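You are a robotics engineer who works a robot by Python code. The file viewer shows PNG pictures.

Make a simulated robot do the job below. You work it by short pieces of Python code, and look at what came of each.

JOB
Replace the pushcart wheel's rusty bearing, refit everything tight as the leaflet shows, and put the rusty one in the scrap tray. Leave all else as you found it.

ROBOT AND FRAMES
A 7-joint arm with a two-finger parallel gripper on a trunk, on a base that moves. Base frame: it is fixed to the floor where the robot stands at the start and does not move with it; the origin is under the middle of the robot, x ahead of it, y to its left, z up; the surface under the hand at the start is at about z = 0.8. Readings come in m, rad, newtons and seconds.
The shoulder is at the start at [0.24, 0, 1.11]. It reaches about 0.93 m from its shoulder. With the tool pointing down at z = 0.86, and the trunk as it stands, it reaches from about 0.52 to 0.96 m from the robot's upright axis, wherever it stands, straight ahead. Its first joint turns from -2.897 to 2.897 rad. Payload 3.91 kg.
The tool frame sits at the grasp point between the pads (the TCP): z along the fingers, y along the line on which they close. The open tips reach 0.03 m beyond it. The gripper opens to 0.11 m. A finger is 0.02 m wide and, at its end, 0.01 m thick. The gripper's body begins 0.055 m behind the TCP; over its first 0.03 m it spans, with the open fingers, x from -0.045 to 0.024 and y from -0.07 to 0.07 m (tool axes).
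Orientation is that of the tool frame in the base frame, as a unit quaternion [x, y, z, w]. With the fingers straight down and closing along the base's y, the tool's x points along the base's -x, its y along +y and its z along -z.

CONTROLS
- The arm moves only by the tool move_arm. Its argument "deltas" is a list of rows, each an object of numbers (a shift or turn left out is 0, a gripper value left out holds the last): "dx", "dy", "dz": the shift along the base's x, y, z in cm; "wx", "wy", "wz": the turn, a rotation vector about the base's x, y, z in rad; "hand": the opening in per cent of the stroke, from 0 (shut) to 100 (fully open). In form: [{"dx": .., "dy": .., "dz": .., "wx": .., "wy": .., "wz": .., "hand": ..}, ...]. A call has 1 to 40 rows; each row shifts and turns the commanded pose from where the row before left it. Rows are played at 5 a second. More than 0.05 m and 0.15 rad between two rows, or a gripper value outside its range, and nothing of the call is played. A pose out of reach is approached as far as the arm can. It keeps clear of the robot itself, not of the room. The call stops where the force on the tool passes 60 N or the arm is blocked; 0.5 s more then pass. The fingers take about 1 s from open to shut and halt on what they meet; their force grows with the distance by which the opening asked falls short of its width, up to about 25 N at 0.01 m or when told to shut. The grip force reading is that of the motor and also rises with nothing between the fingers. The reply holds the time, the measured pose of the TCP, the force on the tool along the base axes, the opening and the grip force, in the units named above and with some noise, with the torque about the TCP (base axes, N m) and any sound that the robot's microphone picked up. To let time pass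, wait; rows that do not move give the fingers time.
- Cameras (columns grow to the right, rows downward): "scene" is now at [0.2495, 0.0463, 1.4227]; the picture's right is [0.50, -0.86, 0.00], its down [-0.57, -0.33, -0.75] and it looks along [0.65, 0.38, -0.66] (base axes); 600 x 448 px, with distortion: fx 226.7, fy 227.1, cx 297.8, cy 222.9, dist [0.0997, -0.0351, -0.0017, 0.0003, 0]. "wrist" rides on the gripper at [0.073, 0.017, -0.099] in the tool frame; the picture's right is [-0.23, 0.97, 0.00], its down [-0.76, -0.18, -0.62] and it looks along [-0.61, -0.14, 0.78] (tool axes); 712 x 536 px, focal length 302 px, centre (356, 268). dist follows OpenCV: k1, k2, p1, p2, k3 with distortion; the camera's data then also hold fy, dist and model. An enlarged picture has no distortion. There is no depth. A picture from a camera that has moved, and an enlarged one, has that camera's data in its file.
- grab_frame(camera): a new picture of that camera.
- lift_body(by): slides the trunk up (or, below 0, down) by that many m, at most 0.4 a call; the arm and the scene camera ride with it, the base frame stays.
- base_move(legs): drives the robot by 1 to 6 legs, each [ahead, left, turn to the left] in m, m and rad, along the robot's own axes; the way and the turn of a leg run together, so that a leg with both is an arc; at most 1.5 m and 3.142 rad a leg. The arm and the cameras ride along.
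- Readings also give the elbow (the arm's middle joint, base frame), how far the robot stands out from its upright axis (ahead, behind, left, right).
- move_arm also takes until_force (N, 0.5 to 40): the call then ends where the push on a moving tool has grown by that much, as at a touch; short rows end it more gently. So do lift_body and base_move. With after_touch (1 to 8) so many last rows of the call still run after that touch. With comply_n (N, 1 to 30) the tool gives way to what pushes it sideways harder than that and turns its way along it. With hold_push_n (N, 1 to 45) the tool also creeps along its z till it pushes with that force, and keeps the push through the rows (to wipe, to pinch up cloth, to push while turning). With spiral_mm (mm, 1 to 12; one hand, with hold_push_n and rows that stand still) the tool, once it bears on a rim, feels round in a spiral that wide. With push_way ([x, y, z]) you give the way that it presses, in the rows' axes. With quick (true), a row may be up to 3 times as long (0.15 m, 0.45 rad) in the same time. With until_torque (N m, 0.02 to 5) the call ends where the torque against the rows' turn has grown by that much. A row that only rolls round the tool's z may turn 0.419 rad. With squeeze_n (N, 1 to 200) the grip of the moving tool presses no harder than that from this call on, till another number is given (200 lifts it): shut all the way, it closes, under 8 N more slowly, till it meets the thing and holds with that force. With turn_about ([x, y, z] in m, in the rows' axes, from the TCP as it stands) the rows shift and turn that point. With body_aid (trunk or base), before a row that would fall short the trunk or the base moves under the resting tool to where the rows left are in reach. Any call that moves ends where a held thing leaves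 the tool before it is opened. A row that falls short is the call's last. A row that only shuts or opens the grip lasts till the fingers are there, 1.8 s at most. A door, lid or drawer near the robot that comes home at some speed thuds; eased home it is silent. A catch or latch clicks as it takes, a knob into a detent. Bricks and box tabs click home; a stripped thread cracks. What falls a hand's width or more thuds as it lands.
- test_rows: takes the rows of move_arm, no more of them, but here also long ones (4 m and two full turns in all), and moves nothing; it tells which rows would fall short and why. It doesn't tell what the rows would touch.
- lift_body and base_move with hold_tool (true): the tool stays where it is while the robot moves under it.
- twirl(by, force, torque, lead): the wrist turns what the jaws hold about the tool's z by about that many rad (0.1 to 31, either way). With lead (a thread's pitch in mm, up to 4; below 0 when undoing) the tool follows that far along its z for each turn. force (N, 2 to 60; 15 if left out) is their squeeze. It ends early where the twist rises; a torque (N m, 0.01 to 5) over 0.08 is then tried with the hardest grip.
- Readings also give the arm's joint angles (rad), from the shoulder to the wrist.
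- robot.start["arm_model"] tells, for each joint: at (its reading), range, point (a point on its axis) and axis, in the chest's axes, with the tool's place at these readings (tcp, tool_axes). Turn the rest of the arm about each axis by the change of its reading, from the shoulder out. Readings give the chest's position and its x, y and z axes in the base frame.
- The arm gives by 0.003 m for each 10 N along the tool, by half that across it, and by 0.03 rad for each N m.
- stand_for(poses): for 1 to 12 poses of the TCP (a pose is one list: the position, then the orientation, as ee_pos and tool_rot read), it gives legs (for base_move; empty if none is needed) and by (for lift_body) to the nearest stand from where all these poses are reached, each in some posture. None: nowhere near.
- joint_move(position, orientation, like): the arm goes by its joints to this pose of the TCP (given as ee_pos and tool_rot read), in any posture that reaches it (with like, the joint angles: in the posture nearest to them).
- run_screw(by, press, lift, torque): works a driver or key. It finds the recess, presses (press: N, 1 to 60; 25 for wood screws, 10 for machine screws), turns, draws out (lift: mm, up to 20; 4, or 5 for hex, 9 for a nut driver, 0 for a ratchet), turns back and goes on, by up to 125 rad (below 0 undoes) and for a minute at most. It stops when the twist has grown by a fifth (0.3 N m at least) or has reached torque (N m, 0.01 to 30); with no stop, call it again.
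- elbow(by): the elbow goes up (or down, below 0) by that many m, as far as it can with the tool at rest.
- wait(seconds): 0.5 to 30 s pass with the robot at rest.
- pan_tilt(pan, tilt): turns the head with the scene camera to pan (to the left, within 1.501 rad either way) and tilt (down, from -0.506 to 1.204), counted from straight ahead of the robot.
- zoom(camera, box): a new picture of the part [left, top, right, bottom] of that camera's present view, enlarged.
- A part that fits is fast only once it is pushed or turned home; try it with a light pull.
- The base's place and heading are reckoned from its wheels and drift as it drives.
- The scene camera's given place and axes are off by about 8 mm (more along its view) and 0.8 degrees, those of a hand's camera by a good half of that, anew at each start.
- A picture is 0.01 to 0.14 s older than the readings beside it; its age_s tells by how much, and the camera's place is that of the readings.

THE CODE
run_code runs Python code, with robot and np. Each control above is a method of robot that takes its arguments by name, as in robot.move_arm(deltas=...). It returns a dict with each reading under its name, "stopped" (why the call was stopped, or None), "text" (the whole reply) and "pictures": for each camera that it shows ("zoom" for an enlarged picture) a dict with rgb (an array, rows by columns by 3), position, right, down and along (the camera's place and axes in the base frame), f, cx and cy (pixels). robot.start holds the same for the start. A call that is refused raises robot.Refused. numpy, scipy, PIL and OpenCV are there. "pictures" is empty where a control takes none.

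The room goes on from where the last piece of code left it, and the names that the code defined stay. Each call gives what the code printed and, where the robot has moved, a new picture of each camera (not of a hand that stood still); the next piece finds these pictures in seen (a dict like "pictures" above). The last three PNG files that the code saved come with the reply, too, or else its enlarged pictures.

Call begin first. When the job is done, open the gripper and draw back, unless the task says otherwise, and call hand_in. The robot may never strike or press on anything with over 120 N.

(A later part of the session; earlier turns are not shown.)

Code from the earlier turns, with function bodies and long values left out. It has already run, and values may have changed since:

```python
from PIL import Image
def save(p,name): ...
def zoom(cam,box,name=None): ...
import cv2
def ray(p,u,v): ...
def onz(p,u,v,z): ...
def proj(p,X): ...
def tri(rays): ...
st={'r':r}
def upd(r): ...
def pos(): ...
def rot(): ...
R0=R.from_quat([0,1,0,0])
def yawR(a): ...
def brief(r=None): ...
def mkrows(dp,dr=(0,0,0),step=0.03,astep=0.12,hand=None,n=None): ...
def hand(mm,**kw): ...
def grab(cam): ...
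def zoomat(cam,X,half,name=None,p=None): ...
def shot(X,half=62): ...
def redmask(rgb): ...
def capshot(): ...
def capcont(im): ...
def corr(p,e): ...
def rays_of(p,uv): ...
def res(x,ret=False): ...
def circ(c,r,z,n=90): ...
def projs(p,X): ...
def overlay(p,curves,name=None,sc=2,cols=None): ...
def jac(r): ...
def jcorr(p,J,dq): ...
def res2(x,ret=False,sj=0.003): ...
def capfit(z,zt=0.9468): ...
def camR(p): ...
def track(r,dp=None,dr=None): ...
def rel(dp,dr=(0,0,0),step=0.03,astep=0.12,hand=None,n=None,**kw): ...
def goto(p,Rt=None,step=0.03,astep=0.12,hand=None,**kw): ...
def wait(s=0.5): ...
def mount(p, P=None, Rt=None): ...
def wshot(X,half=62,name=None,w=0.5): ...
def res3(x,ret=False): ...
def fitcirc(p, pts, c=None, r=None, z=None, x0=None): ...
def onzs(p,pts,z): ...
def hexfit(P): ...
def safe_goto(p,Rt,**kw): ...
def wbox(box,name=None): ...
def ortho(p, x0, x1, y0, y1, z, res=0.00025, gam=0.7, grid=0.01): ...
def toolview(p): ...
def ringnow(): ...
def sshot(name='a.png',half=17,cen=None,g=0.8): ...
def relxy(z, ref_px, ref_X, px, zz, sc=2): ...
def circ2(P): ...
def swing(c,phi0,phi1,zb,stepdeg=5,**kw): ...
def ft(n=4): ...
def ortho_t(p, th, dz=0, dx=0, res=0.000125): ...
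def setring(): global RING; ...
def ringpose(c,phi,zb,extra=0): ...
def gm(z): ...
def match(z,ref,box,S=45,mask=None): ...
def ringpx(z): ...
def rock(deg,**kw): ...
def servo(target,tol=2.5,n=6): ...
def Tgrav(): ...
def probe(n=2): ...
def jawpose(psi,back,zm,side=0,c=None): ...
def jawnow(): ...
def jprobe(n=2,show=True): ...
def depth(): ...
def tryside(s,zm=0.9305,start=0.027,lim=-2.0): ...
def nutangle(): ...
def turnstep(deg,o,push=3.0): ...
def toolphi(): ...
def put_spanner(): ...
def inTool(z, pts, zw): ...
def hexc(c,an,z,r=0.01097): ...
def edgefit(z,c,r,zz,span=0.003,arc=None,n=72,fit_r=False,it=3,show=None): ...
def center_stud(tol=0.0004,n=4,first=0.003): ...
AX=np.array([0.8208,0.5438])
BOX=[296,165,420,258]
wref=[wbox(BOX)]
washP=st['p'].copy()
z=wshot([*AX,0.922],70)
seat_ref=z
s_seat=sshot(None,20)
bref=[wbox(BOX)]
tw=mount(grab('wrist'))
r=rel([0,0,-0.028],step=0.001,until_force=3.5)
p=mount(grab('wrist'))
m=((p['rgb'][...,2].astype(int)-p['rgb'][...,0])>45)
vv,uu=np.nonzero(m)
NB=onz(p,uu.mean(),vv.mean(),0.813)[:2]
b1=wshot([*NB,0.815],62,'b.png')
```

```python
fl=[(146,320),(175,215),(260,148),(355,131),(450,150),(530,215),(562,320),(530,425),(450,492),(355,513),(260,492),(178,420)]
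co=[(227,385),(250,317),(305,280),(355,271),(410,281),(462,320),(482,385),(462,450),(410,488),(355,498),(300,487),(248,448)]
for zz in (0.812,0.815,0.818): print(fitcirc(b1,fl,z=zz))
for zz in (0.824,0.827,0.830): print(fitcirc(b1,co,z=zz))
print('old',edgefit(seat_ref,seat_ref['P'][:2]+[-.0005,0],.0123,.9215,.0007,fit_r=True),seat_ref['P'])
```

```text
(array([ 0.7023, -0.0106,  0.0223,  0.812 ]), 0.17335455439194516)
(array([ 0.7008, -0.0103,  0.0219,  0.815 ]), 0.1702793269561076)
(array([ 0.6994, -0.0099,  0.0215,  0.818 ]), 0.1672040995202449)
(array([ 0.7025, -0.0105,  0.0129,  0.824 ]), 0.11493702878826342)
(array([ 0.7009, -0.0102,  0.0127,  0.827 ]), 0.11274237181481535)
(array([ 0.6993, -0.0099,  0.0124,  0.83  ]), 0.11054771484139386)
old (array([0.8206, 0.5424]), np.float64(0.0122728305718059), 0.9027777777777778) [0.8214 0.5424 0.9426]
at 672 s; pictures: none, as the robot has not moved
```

```python
hand(31)
goto([0.6992,-0.0099,0.865],R0)
def center_on(r,zz,tol=0.0004,n=4,span=0.0015,lookz=None):
    for k in range(n):
        z=wshot([*st['p'][:2],lookz or zz],62); best=None
        for dx,dy in ([(0,0)] if k else [(0,0),(.002,0),(-.002,0),(0,.002),(0,-.002)]):
            try: c,rr,q=edgefit(z,st['p'][:2]+[dx,dy],r,zz,span,fit_r=True)
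            except Exception as ex: continue
            if abs(rr-r)<0.0008 and (best is None or q>best[1]): best=(c,q,rr)
        c,q,rr=best;e=c-st['p'][:2];print('off',e*1000,round(q,2),round(rr*1000,2))
        if q<0.5: print('poor fit');break
        if np.linalg.norm(e)<tol: break
        rel([*e*0.8,0])
    return z
z=center_on(.0123,.830)
r=rel([0,0,-0.02],step=0.0008,until_force=3); brief(); zfl=st['p'][2]-0.03
rel([0,0,0.0017])
z=center_on(.0123,zfl+0.0117)
overlay(z,[circ(st['p'],.0123,zfl+.0117),circ(st['p'],.0212,zfl)],'a.png')
```

```text
off [0.7584 0.274 ] 0.92 12.4
off [0.1607 0.6638] 0.94 12.35
off [-0.6387  0.0878] 0.89 12.38
off [0.1687 0.657 ] 0.93 12.36
STOP stopped in row 25: the force on the tool changed by as much as was asked; the commanded pose now lies on the row's line, as far along as the tool got
pos [ 0.7012 -0.0087  0.8466] rv [0.    0.002 0.002] F [-0.8, -0.3, 0.9] T [0.03, 0.01, 0.01] gap 0.0314 grip 0.0 stop stopped in row 25: the force on the tool changed by as much as was asked; the commanded pose now lies on the row's line, as far along as the tool got
off [ 1.9523 -0.1879] 0.96 12.53
off [ 0.3418 -0.5345] 0.93 12.54
off [-0.2339  0.3271] 0.87 12.55
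off [-0.1885  0.3122] 0.88 12.57
at 687 s; pictures: scene, wrist, a.png
```

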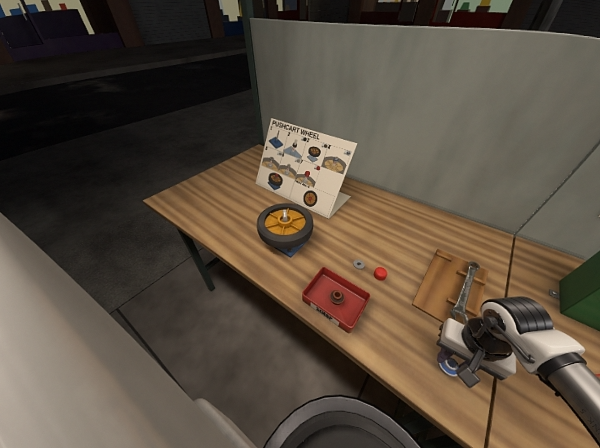

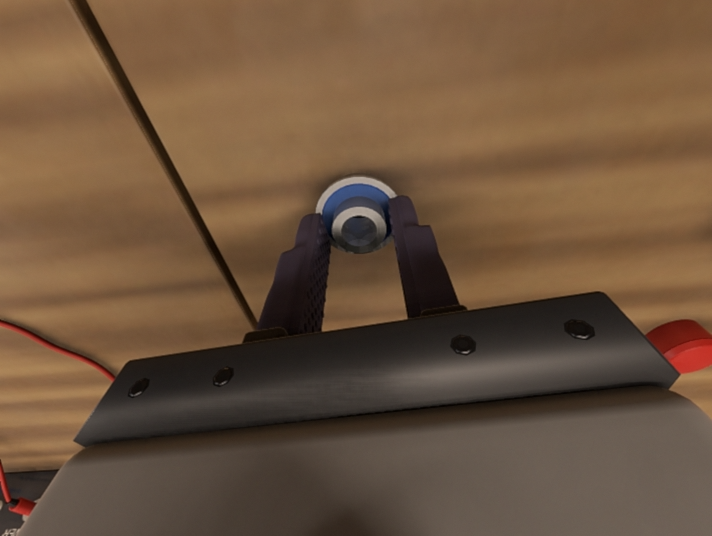

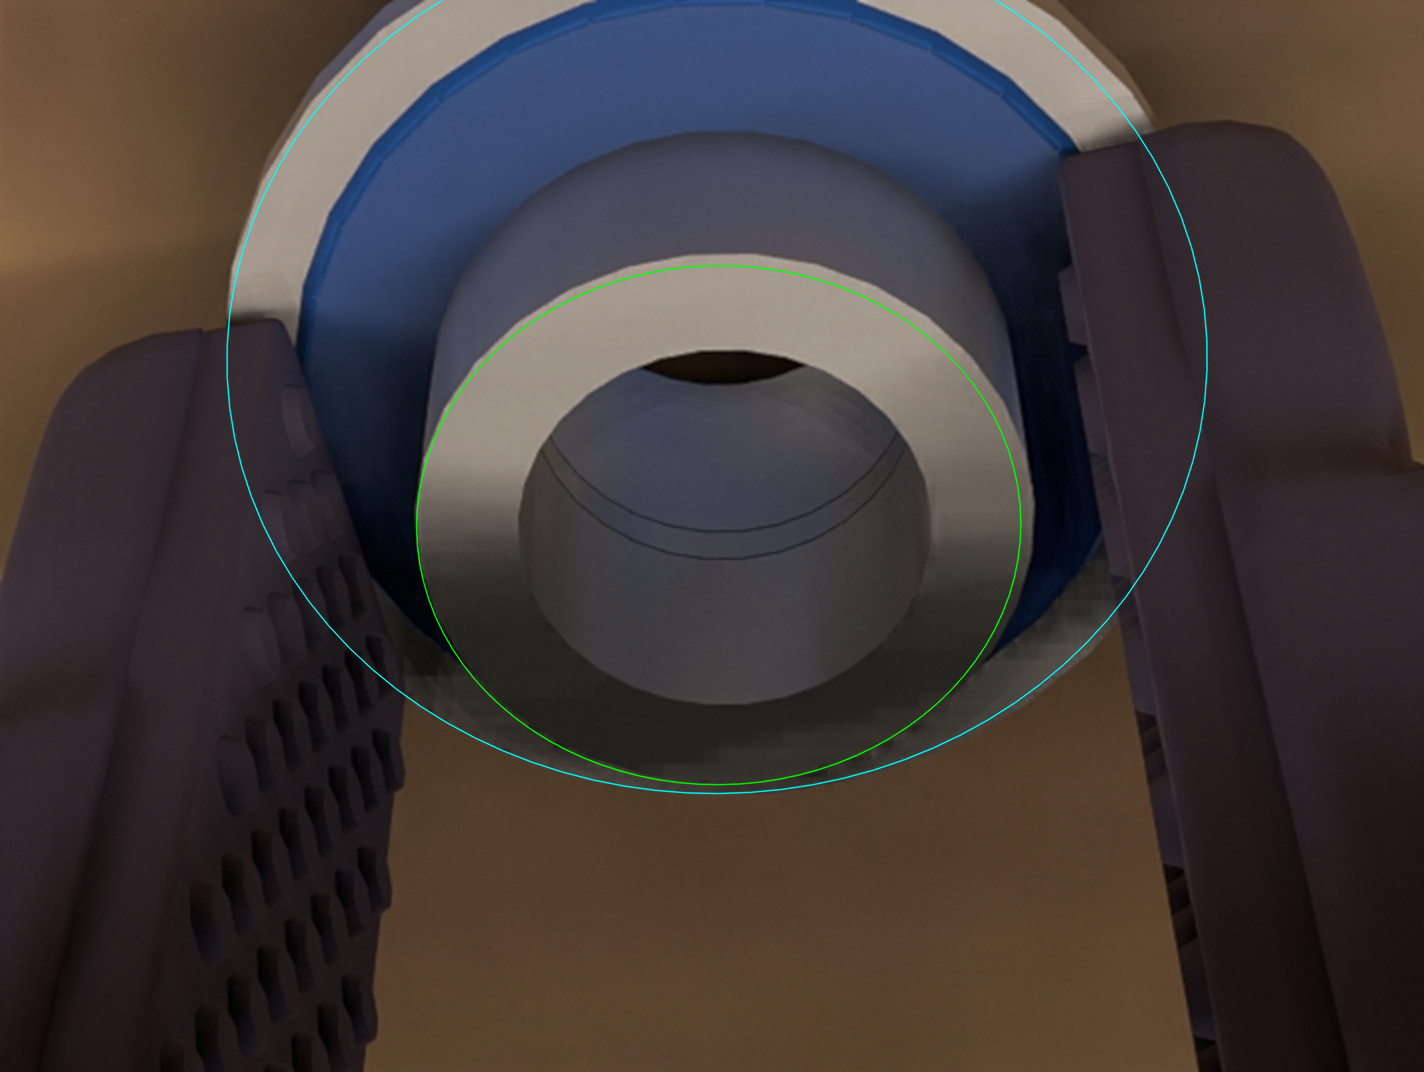

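```python
def inhand(z,r,dz0,c0=(0,0),span=0.0012):
    # circle of known radius: its centre relative to the TCP (hand upright, yaw 0)
    q=mount(z,np.zeros(3),R0);c=np.array(c0,float);zz=dz0
    for k in range(3):
        c,rr,ql=edgefit(q,c,r,zz,span,fit_r=True)
        o=q['position'];s=r/rr;c=o[:2]+(c-o[:2])*s;zz=o[2]+(zz-o[2])*s;span=0.0006
    return np.r_[c,zz],round(ql,2)
for b in bref[:3]: print('old',inhand(b,.0123,-.0205))
for k in range(4):
    wait(); cur,q=inhand(wbox(BOX),.0123,-.0195,c0=(-0.0003,0)); print('new',cur,q)
    e=cur-inhand(bref[1],.0123,-.0205)[0]
    if np.abs(e[:2]).max()<0.0004 and abs(e[2])<0.001: break
    rel(e*0.85)
hand(0); r=wait(1); brief(); print(inhand(wbox(BOX),.0123,-.0205))
rel([0,0,0.03],step=0.005); r=wait(1); print(r['mean force']); z=wbox(BOX,'a.png'); print(inhand(z,.0123,-.0205)); save(bref[1],'b.png')
```

```text
old (array([-0.0006, -0.0001, -0.0205]), 0.8)
old (array([-0.0006, -0.0001, -0.0206]), 0.89)
old (array([-0.0007, -0.0001, -0.0206]), 0.89)
new [-0.0017  0.0006 -0.0175] 0.93
new [-0.0011 -0.0002 -0.0205] 0.89
new [-0.0011 -0.0002 -0.0204] 0.92
new [-0.0003  0.0003 -0.0205] 0.93
pos [ 0.7012 -0.0091  0.852 ] rv [-0.002  0.002  0.002] F [0.0, 0.0, 0.2] T [0.02, -0.03, 0.0] gap 0.0242 grip 24.9 stop None
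(array([-0.001 , -0.0001, -0.0216]), 0.87)
[-0.19, -0.03, -1.46]
(array([-0.001 , -0.0001, -0.0216]), 0.87)
at 695 s; pictures: scene, wrist, a.png, b.png
```

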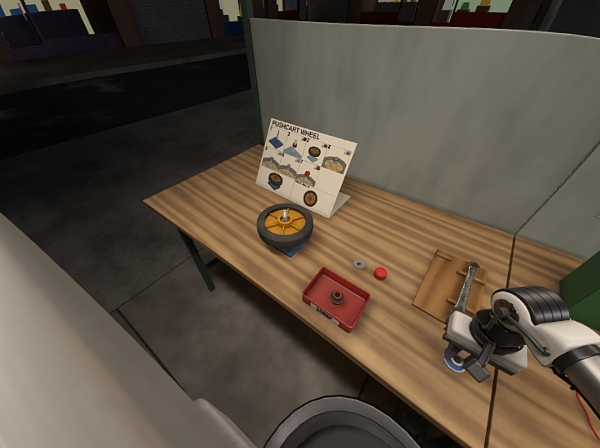

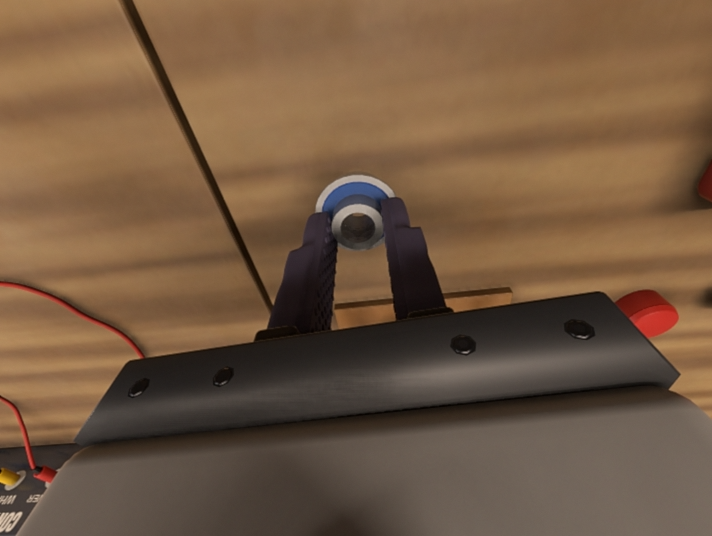

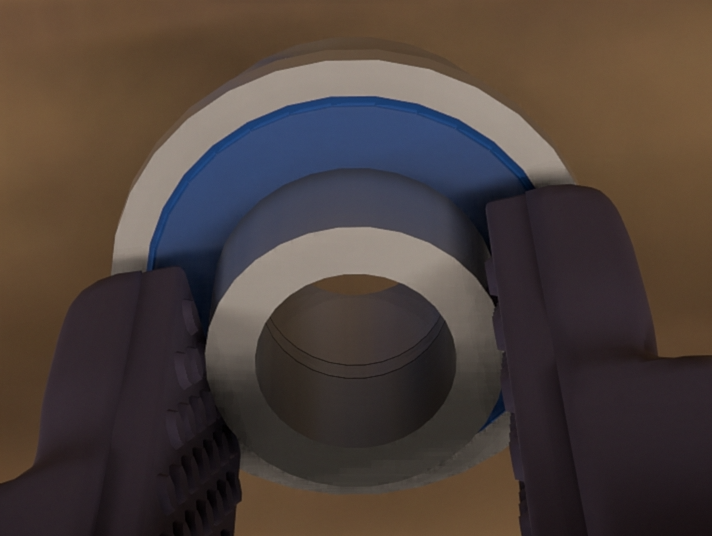

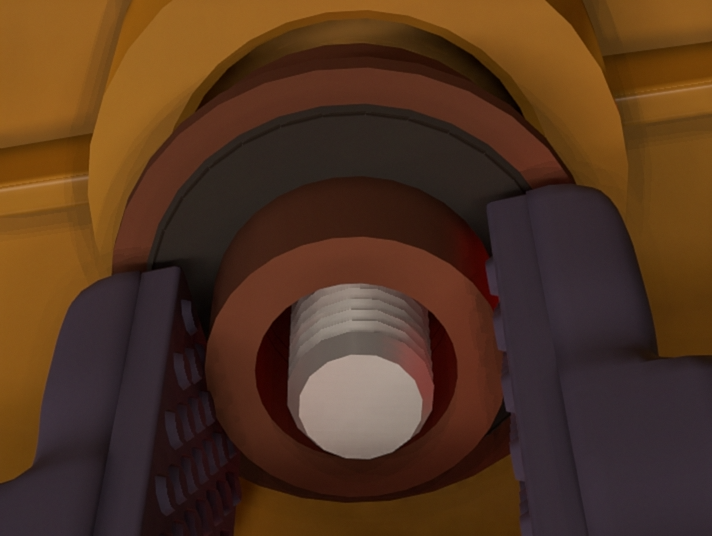

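```python
goto([0.70,-0.009,1.03],R0); safe_goto([0.8218,0.5432,1.03],R0); goto([0.8218,0.5432,0.997],R0,step=0.01)
B2=[286,145,430,253]
def huboff(z,c0=None):
    c0=z['P'][:2] if c0 is None else c0
    c,rr,q=edgefit(z,c0,.0258,.9075,0.0025,arc=(80,280),fit_r=False)
    return (c-z['P'][:2])*1000,round(q,2)
for b in bref[2:]: print(b['P'],huboff(b))
wait(); z=wbox([286,130,430,238]); print(st['p'],huboff(z))
overlay(z,[circ(st['p'],.0258,.9075),circ(st['p'],.0178,.9075)],'a.png'); s_a=sshot('b.png',24)
```

```text
[0.8213 0.5428 0.962 ] (array([-0.1649,  0.3874]), 0.88)
[0.8211 0.5428 0.9671] (array([1.0141, 0.9235]), 0.91)
[0.8213 0.5426 0.9723] (array([0.4752, 1.1104]), 0.95)
[0.8213 0.5428 0.9775] (array([0.352 , 1.1245]), 0.95)
[0.8215 0.5428 0.9821] (array([0.5769, 0.7037]), 0.98)
[0.8219 0.543  0.9871] (array([0.1853, 0.6225]), 0.98)
[0.8218 0.5433 0.992 ] (array([0.1834, 0.2765]), 1.0)
[0.8217 0.5433 0.9968] (array([ 0.298 , -0.9254]), 1.0)
at 703 s; pictures: scene, wrist, a.png, b.png
```

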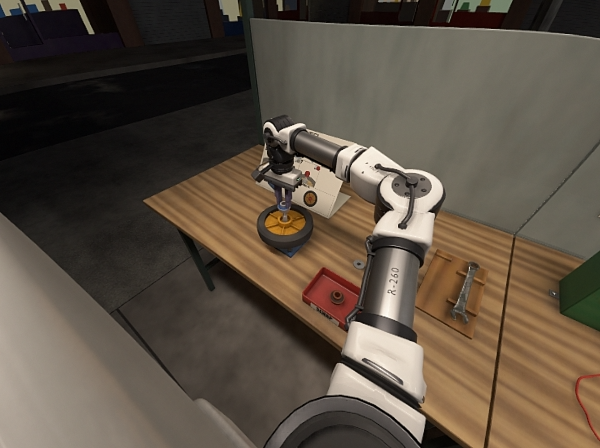

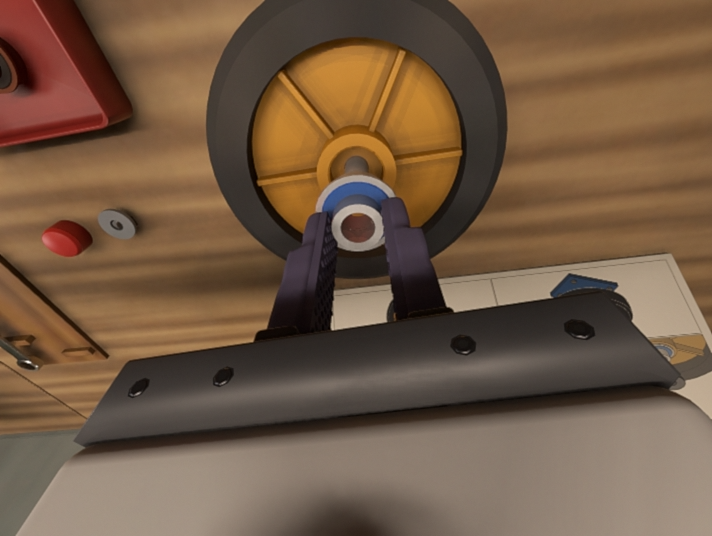

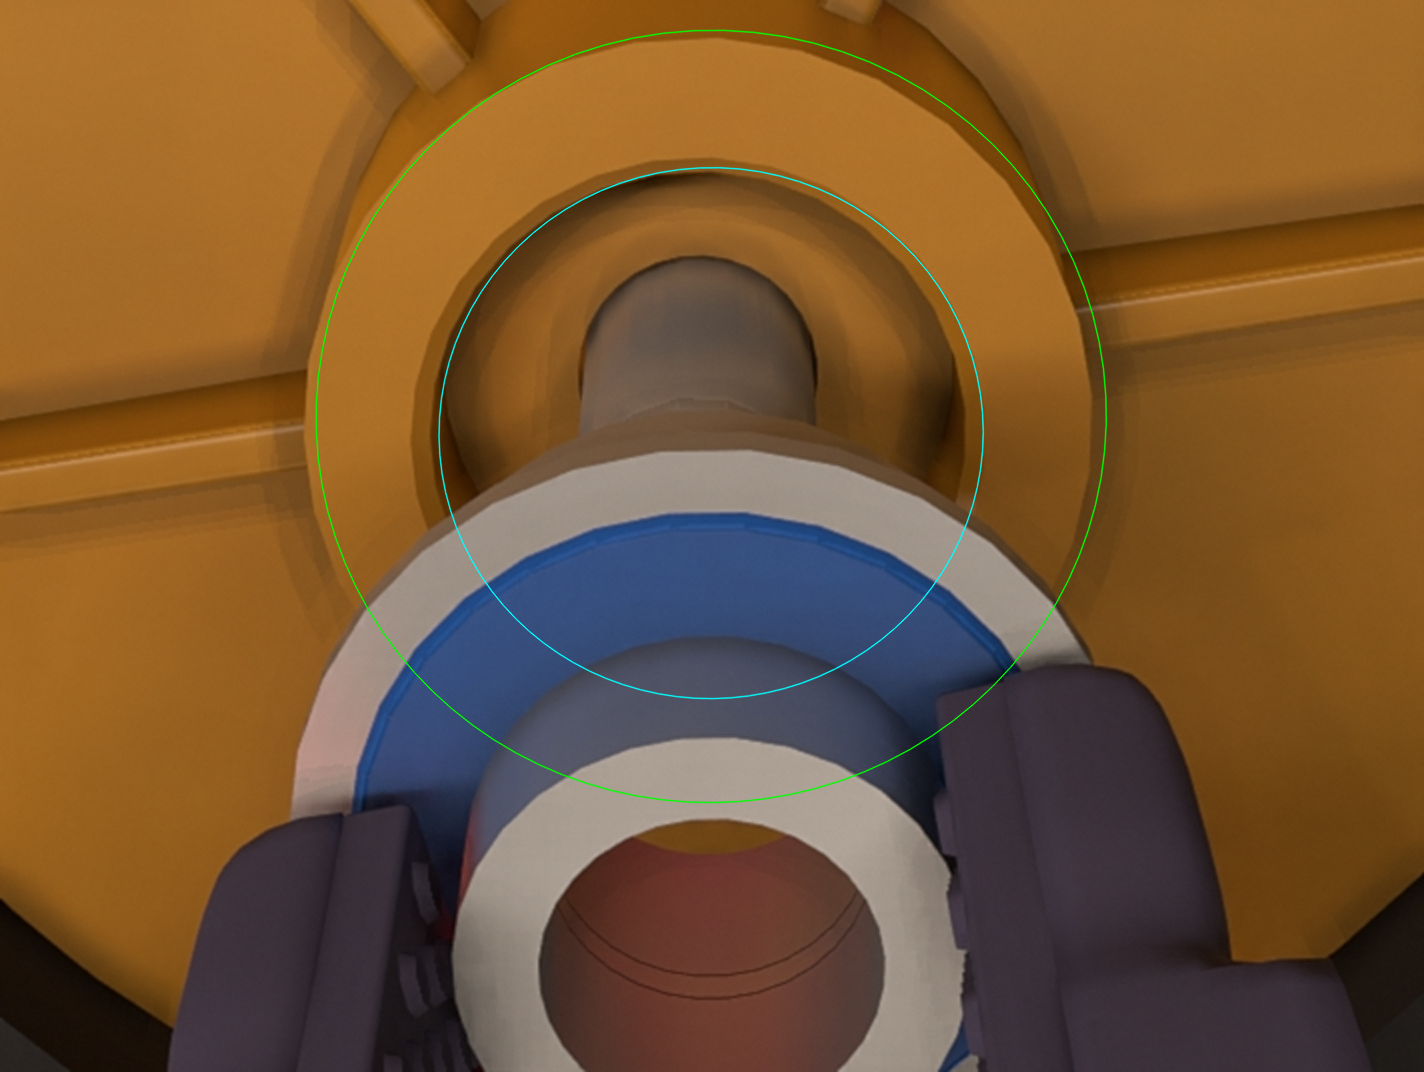

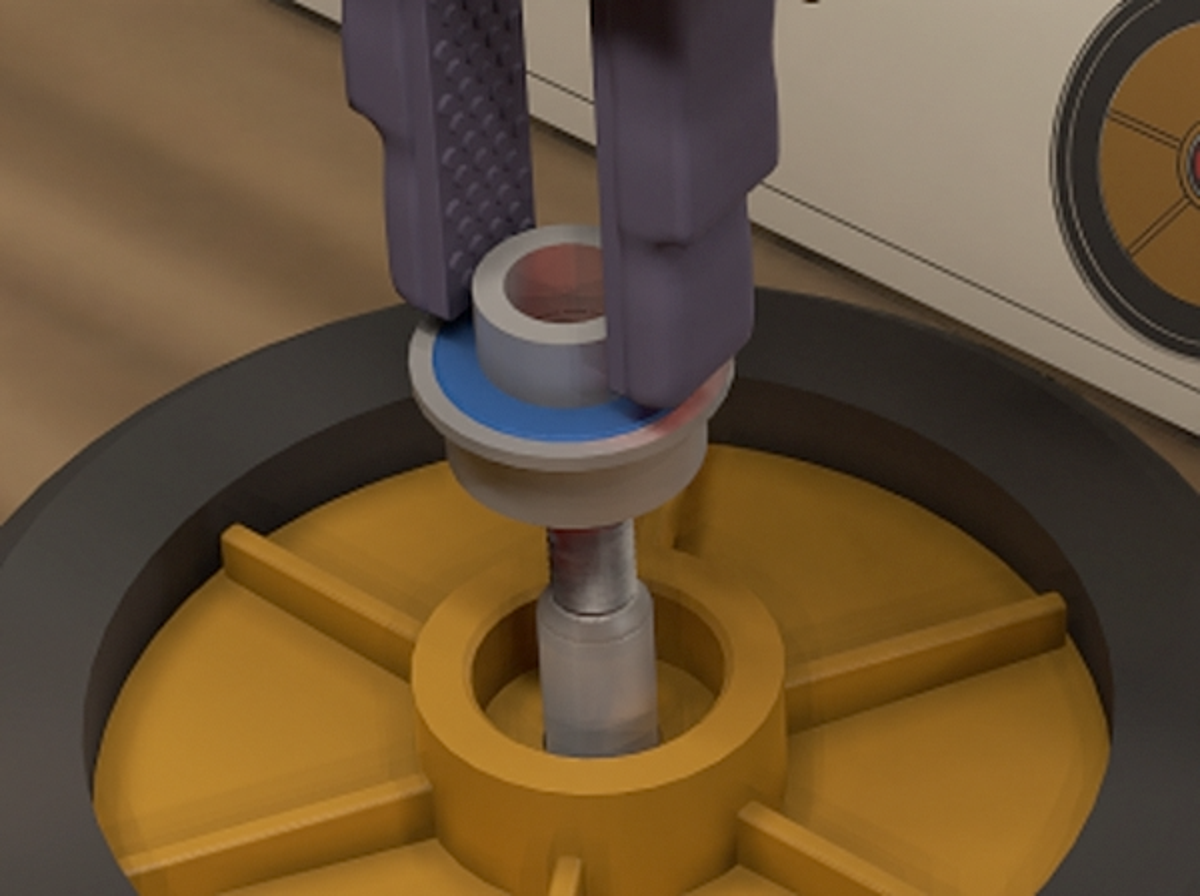

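```python
print(huboff(bref[0]),huboff(bref[1]))
tgt=np.array([-0.8,0.1])
def steer(tgt,gain=0.7,box=[286,135,430,243]):
    r=wait(0.5);z=wbox(box);e,q=huboff(z);d=e-tgt
    print(np.round(st['p']*1000,1),'hub',np.round(e,1),q,'F',r['mean force'],'T',r['ft_torque'])
    return d/1000*gain if q>0.7 else np.zeros(2),np.array(r['mean force'])
d,F=steer(tgt); rel([*d,0]); d,F=steer(tgt)
while st['p'][2]>0.9665:
    r=rel([*d,-0.005],step=0.0012,until_force=4); d,F=steer(tgt)
    if r['stopped']: break
z=wbox(B2,'a.png'); s_a=sshot('b.png',24)
```

```text
(array([-0.4059, -0.1195]), 0.87) (array([-0.6223,  0.264 ]), 0.63)
[821.7 543.4 996.8] hub [ 0.3 -1. ] 1.0 F [-0.29, 0.27, -1.14] T [0.0, 0.0, 0.0]
[822.4 542.6 996.8] hub [-0.5 -0.1] 1.0 F [0.23, 0.15, -1.04] T [-0.05, 0.03, 0.02]
[822.3 542.5 991.7] hub [-1.   0.2] 0.98 F [-0.02, 0.03, -0.78] T [-0.02, 0.01, 0.01]
[822.5 542.6 986.8] hub [-1.3  1.2] 0.98 F [0.25, 0.27, -1.43] T [-0.03, 0.0, -0.01]
[821.9 543.4 982.2] hub [-0.7 -0.3] 1.0 F [-0.06, 0.15, -0.97] T [-0.01, 0.0, -0.03]
[822.  543.2 977. ] hub [-0.2  0.1] 0.94 F [-0.07, 0.2, -0.87] T [-0.01, 0.0, 0.02]
[822.4 543.  972.2] hub [-0.3 -0.1] 0.97 F [0.04, -0.1, -1.02] T [0.03, -0.01, 0.0]
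[822.7 543.  967.1] hub [-0.3 -0.1] 1.0 F [0.3, -0.25, -0.93] T [0.03, 0.0, -0.03]
[823. 543. 962.] hub [-1.   0.1] 0.97 F [-0.61, 0.84, -0.59] T [0.05, 0.05, 0.0]
at 718 s; pictures: scene, wrist, a.png, b.png
```

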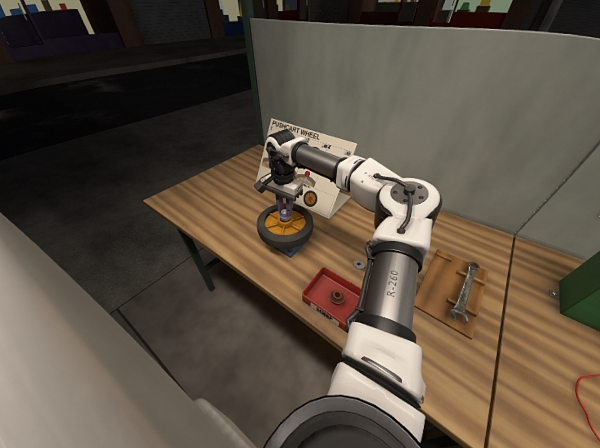

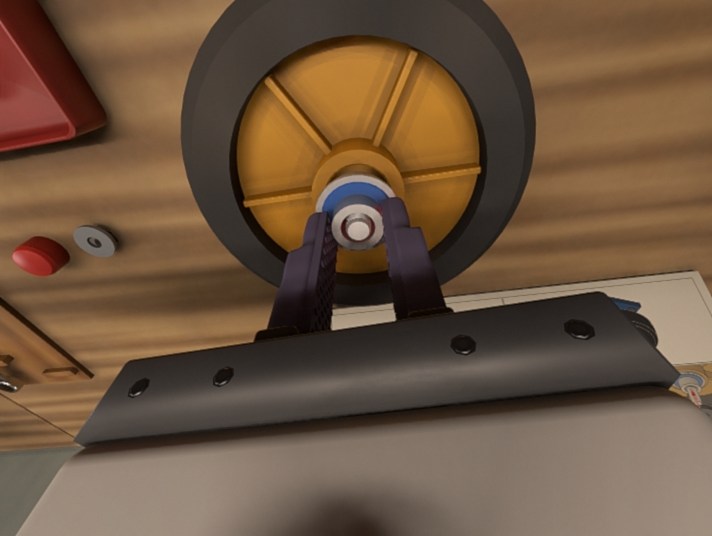

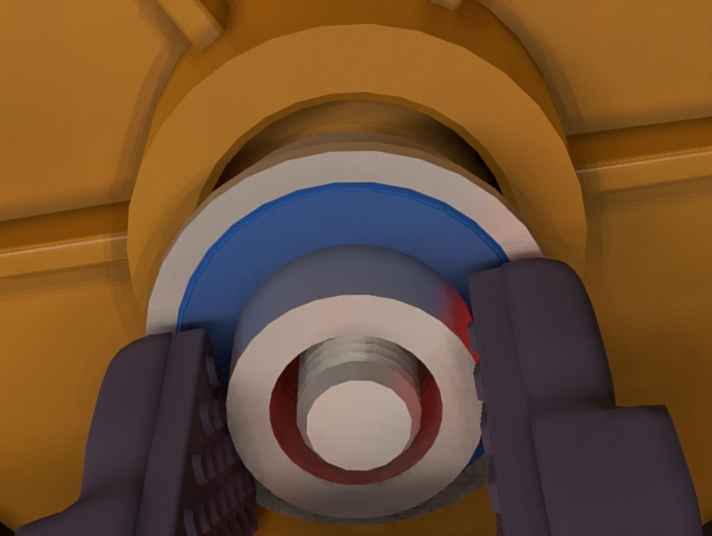

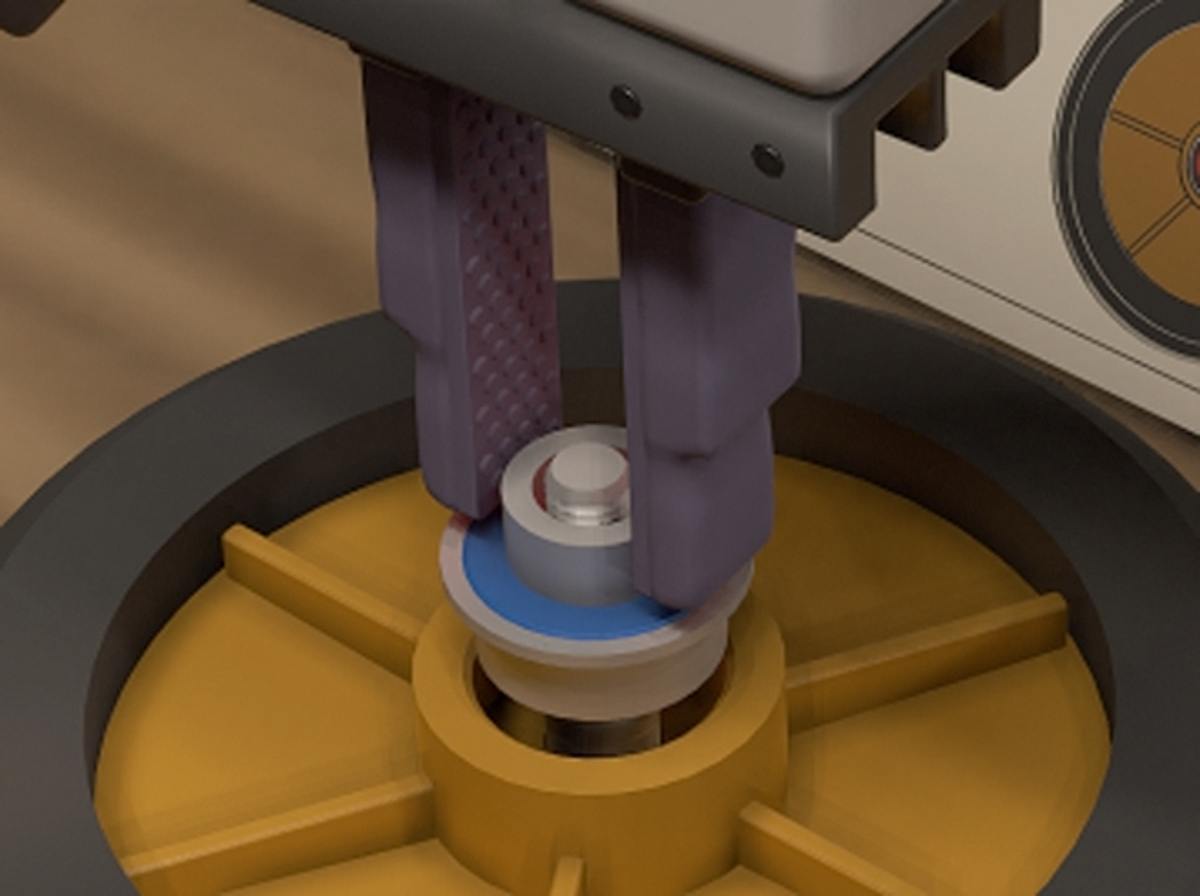

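```python
def extra(r):
    known=('time_s','ee_pos','tool_rot','ft_','mean force','finger_gap','grasp_force','joint','elbow','trunk','robot x','stands out','chest','head pan')
    return [l for l in r['text'].split('\n') if not l.startswith(known)]
def press_down(zmin,fmax,step=0.0015,F=None):
    F=np.zeros(3) if F is None else F
    while st['p'][2]>zmin:
        d=np.where(np.abs(F[:2])>0.7,np.clip(F[:2]*0.00012,-0.0005,0.0005),0)
        r=rel([*d,-step],step=0.0008);ex=extra(r);r=wait(0.5);F=np.array(r['mean force'])
        print(np.round(st['p']*1000,1),r['ee_pos'][2],'F',F,'T',r['ft_torque'],r['finger_gap'],ex+extra(r))
        if F[2]>fmax: break
    return F
F=press_down(0.936,15,F=F)
z=wbox(B2,'a.png'); s_a=sshot('b.png',24)
```

```text
[823.  543.1 960.5] 0.9599 F [-1.66  2.28 -0.42] T [0.13, 0.05, -0.02] 0.0242 []
[822.8 543.3 959. ] 0.9584 F [-0.68 -0.14 -1.12] T [-0.01, 0.03, 0.01] 0.0242 []
[822.8 543.3 957.5] 0.9582 F [-0.42 -0.3  -1.4 ] T [0.01, 0.01, -0.01] 0.0242 []
[822.8 543.3 956. ] 0.9568 F [-0.24 -0.22 -0.99] T [0.01, 0.0, 0.03] 0.0242 []
[822.8 543.3 954.5] 0.9542 F [ 0.02 -0.51 -0.64] T [0.01, 0.03, 0.0] 0.0242 []
[822.8 543.3 953. ] 0.9534 F [-0.49 -0.13 -1.68] T [0.0, -0.02, -0.02] 0.0242 []
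[822.8 543.3 951.5] 0.9509 F [-0.14 -0.36 -1.23] T [0.01, -0.01, 0.02] 0.0242 []
[822.8 543.3 950. ] 0.9489 F [-2.58 -1.97 -0.57] T [-0.08, 0.12, -0.01] 0.0242 []
[822.5 543.1 948.5] 0.9477 F [-0.1  -1.13 -0.45] T [-0.09, -0.02, 0.0] 0.0242 []
[822.5 543.  947. ] 0.9458 F [-0.15  0.14 -1.42] T [-0.02, 0.01, 0.02] 0.0242 []
[822.5 543.  945.5] 0.9443 F [ 0.11 -0.44 -0.64] T [-0.02, 0.0, 0.02] 0.0242 []
[822.5 543.  944. ] 0.9438 F [-0.32  0.12  0.28] T [-0.02, -0.03, -0.01] 0.0242 []
[822.5 543.  942.5] 0.9438 F [-1.31 -1.03  4.42] T [-0.06, 0.02, -0.05] 0.0242 []
[822.4 542.9 941. ] 0.9437 F [-0.02 -0.36  8.14] T [-0.09, 0.0, 0.0] 0.0242 []
[822.1 543.4 943.7] 0.9437 F [ 0.09 -0.44  9.52] T [-0.07, 0.0, 0.01] 0.0242 []
[822.1 543.4 942.2] 0.9437 F [ 0.29 -0.33 10.92] T [-0.04, 0.02, 0.02] 0.0242 []
[822.1 543.4 940.7] 0.9428 F [-0.16 -0.48 14.18] T [-0.02, 0.02, 0.04] 0.0241 []
[822.1 543.4 939.2] 0.9417 F [-0.13 -0.88 13.93] T [-0.03, 0.02, 0.04] 0.0244 []
[822.1 543.3 937.7] 0.9391 F [-0.45 -0.75 13.94] T [-0.03, 0.02, 0.06] 0.0244 []
[822.1 543.2 936.2] 0.939 F [-0.78  0.18 14.6 ] T [-0.02, 0.01, 0.02] 0.0243 []
[822.8 543.2 939. ] 0.939 F [-0.22 -0.52 18.14] T [-0.11, 0.04, 0.06] 0.0243 []
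at 742 s; pictures: scene, wrist, a.png, b.png
```

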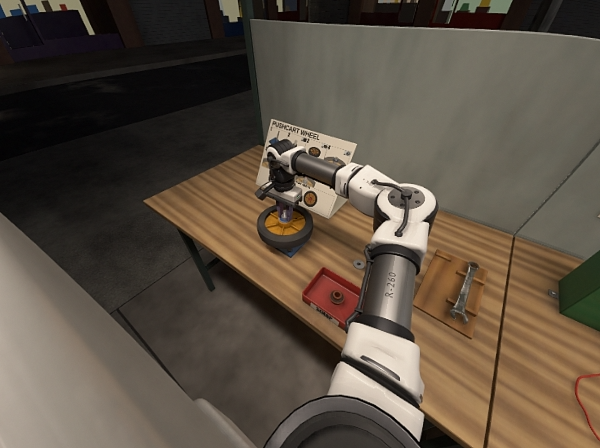

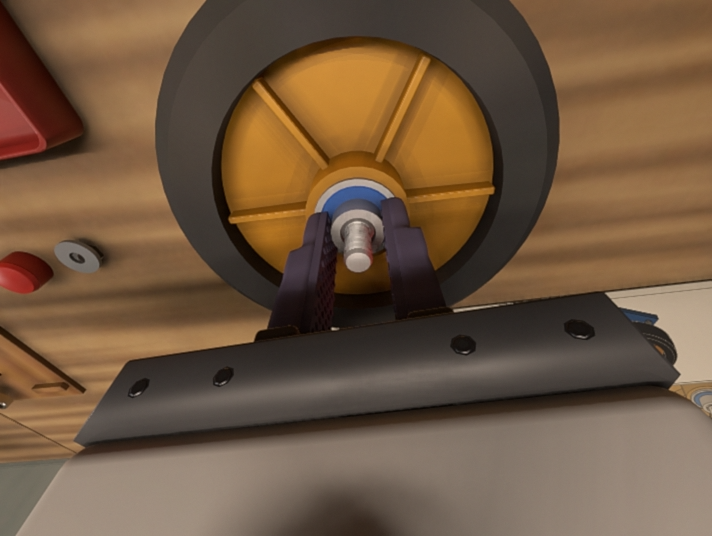

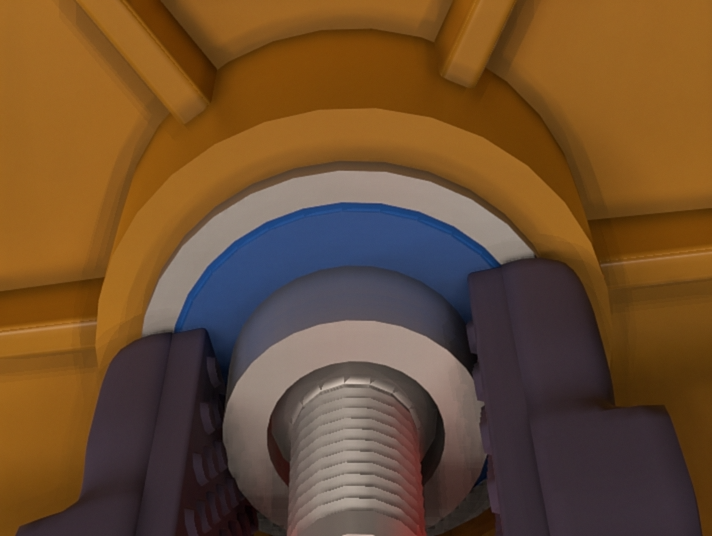

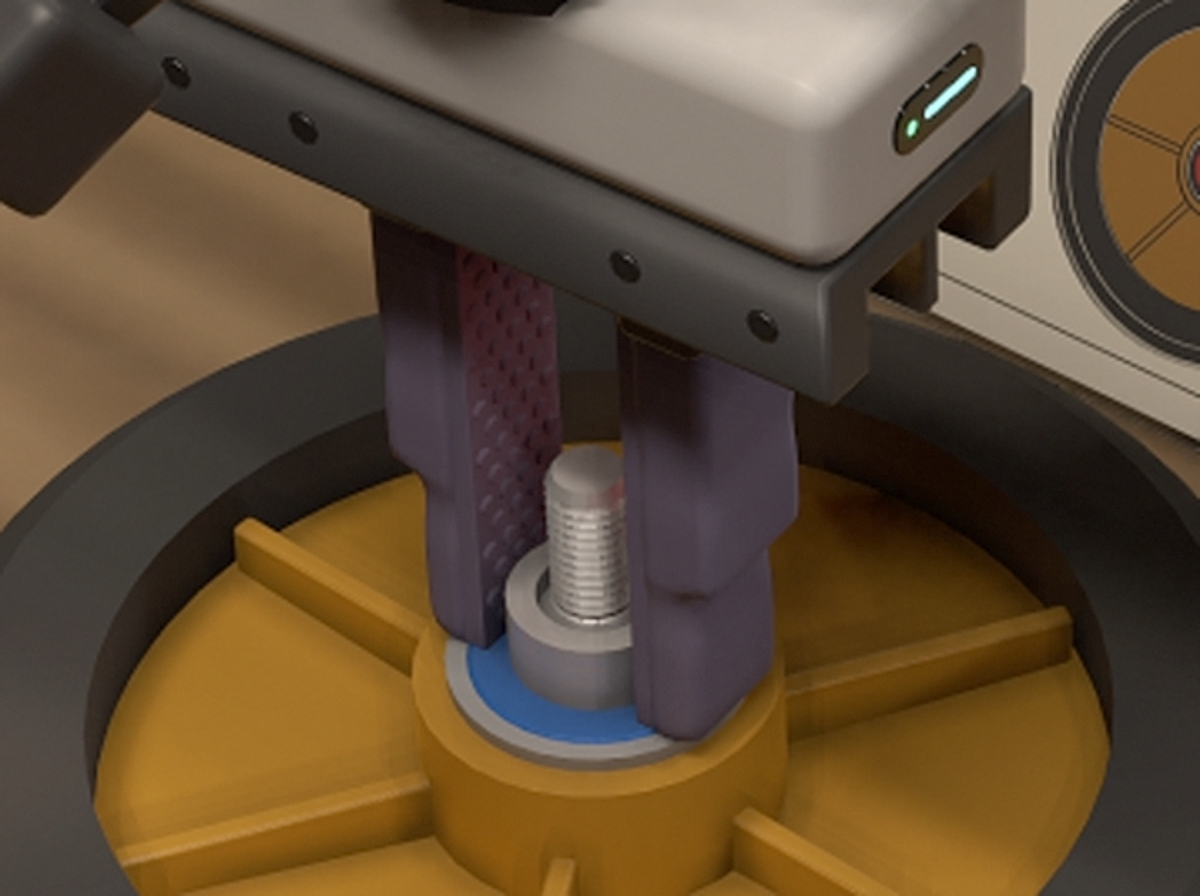

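```python
rel([0,0,0.004]); r=wait(); print(r['mean force']); hand(40); r=wait(); print(r['mean force']); track(r)
goto([*st['p'][:2],0.9426],R0); z=center_stud(); z=wshot([*AX,0.922],70)
Image.fromarray(np.hstack([seat_ref['rgb'],z['rgb']])).save('a.png')
s_a=sshot(None,20); Image.fromarray(np.hstack([s_seat['rgb'],s_a['rgb']])).save('b.png')
```

```text
[1.04, 0.27, 10.42]
[0.16, 0.16, 2.07]
stud [-1.3542 -0.0719] 0.69
stud [-1.1223  0.3711] 0.93
stud [0.7798 0.5717] 0.96
stud [0.1794 0.2999] 0.97
at 749 s; pictures: scene, wrist, a.png, b.png
```

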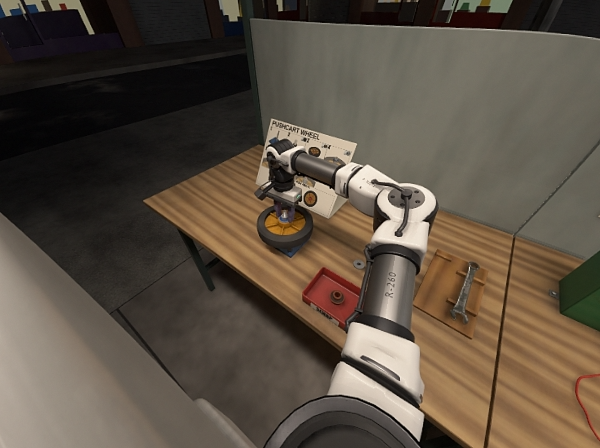

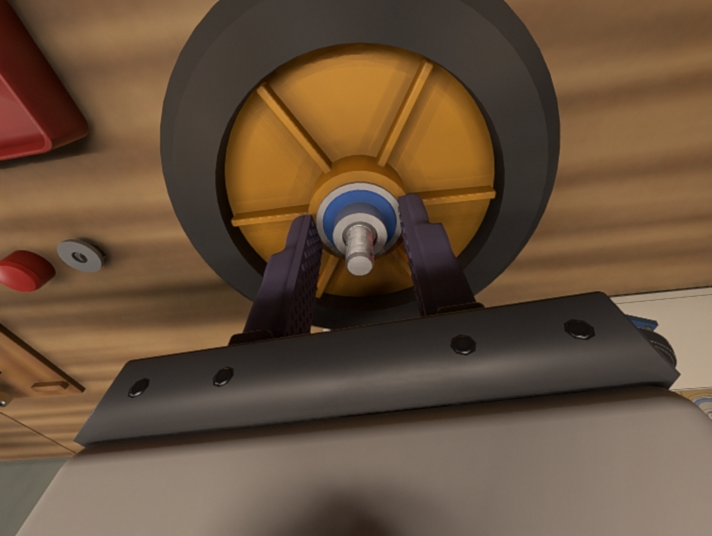

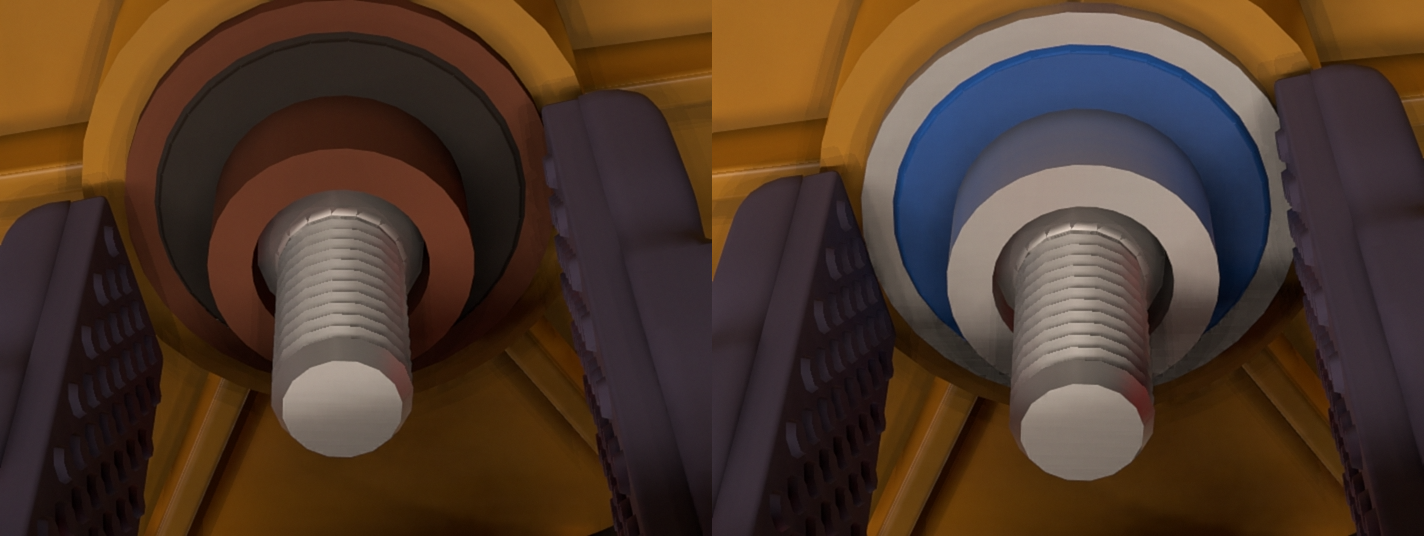

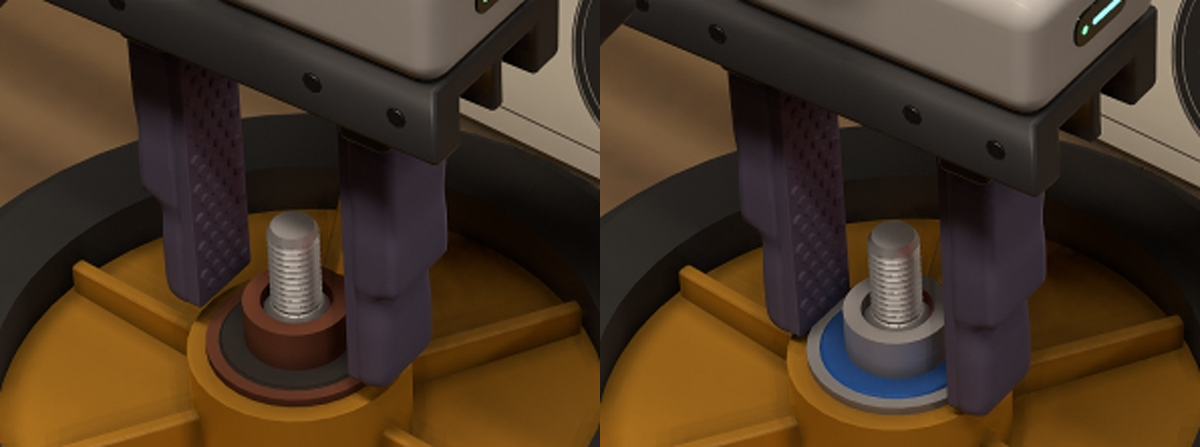

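```python
brief(); print(st['p'])
def sync():
    wait(); st['p']=pos(); st['R']=rot()
rel([0,0,0.04],step=0.008); sync(); goto([*AX,1.02],R0); hand(50)
safe_goto([*washP[:2],1.02],R0); goto([*washP[:2],0.86],R0); goto([*washP[:2],0.8385],R0,step=0.003,until_force=4)
oldw,q=inhand(wref[1],.0178,-.0240); print('old',oldw,q)
for k in range(5):
    wait(); z=wbox(BOX)
    cands=[]
    for c0 in ([(0,0),(.002,0),(-.002,0),(0,.002),(0,-.002)] if k==0 else [tuple(cur[:2]-e[:2]*0.85)]):
        try: cands.append(inhand(z,.0178,-.024,c0=c0))
        except Exception: pass
    cur,q=max(cands,key=lambda a:a[1]);print('new',cur,q)
    e=cur-oldw
    if np.abs(e[:2]).max()<0.0004 and abs(e[2])<0.001: break
    e[2]=np.clip(e[2],-0.002,0.002); rel(e*0.85)
Image.fromarray(np.hstack([wref[1]['rgb'],z['rgb']])).save('a.png'); brief()
```

```text
pos [0.8212 0.5424 0.9385] rv [-0.002  0.004  0.004] F [-1.3, -0.3, 4.1] T [-0.01, 0.0, -0.02] gap 0.0401 grip 0.5 stop None
[0.8229 0.5441 0.9371]
old [-0.0003 -0.0002 -0.0237] 0.91
new [-0.0009  0.002  -0.0231] 0.94
new [-0.0006 -0.0002 -0.0231] 0.97
pos [0.8559 0.2692 0.837 ] rv [-0.006 -0.008 -0.002] F [-0.3, -0.1, -0.3] T [-0.04, 0.0, -0.02] gap 0.0503 grip 0.1 stop None
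at 760 s; pictures: scene, wrist, a.png
```

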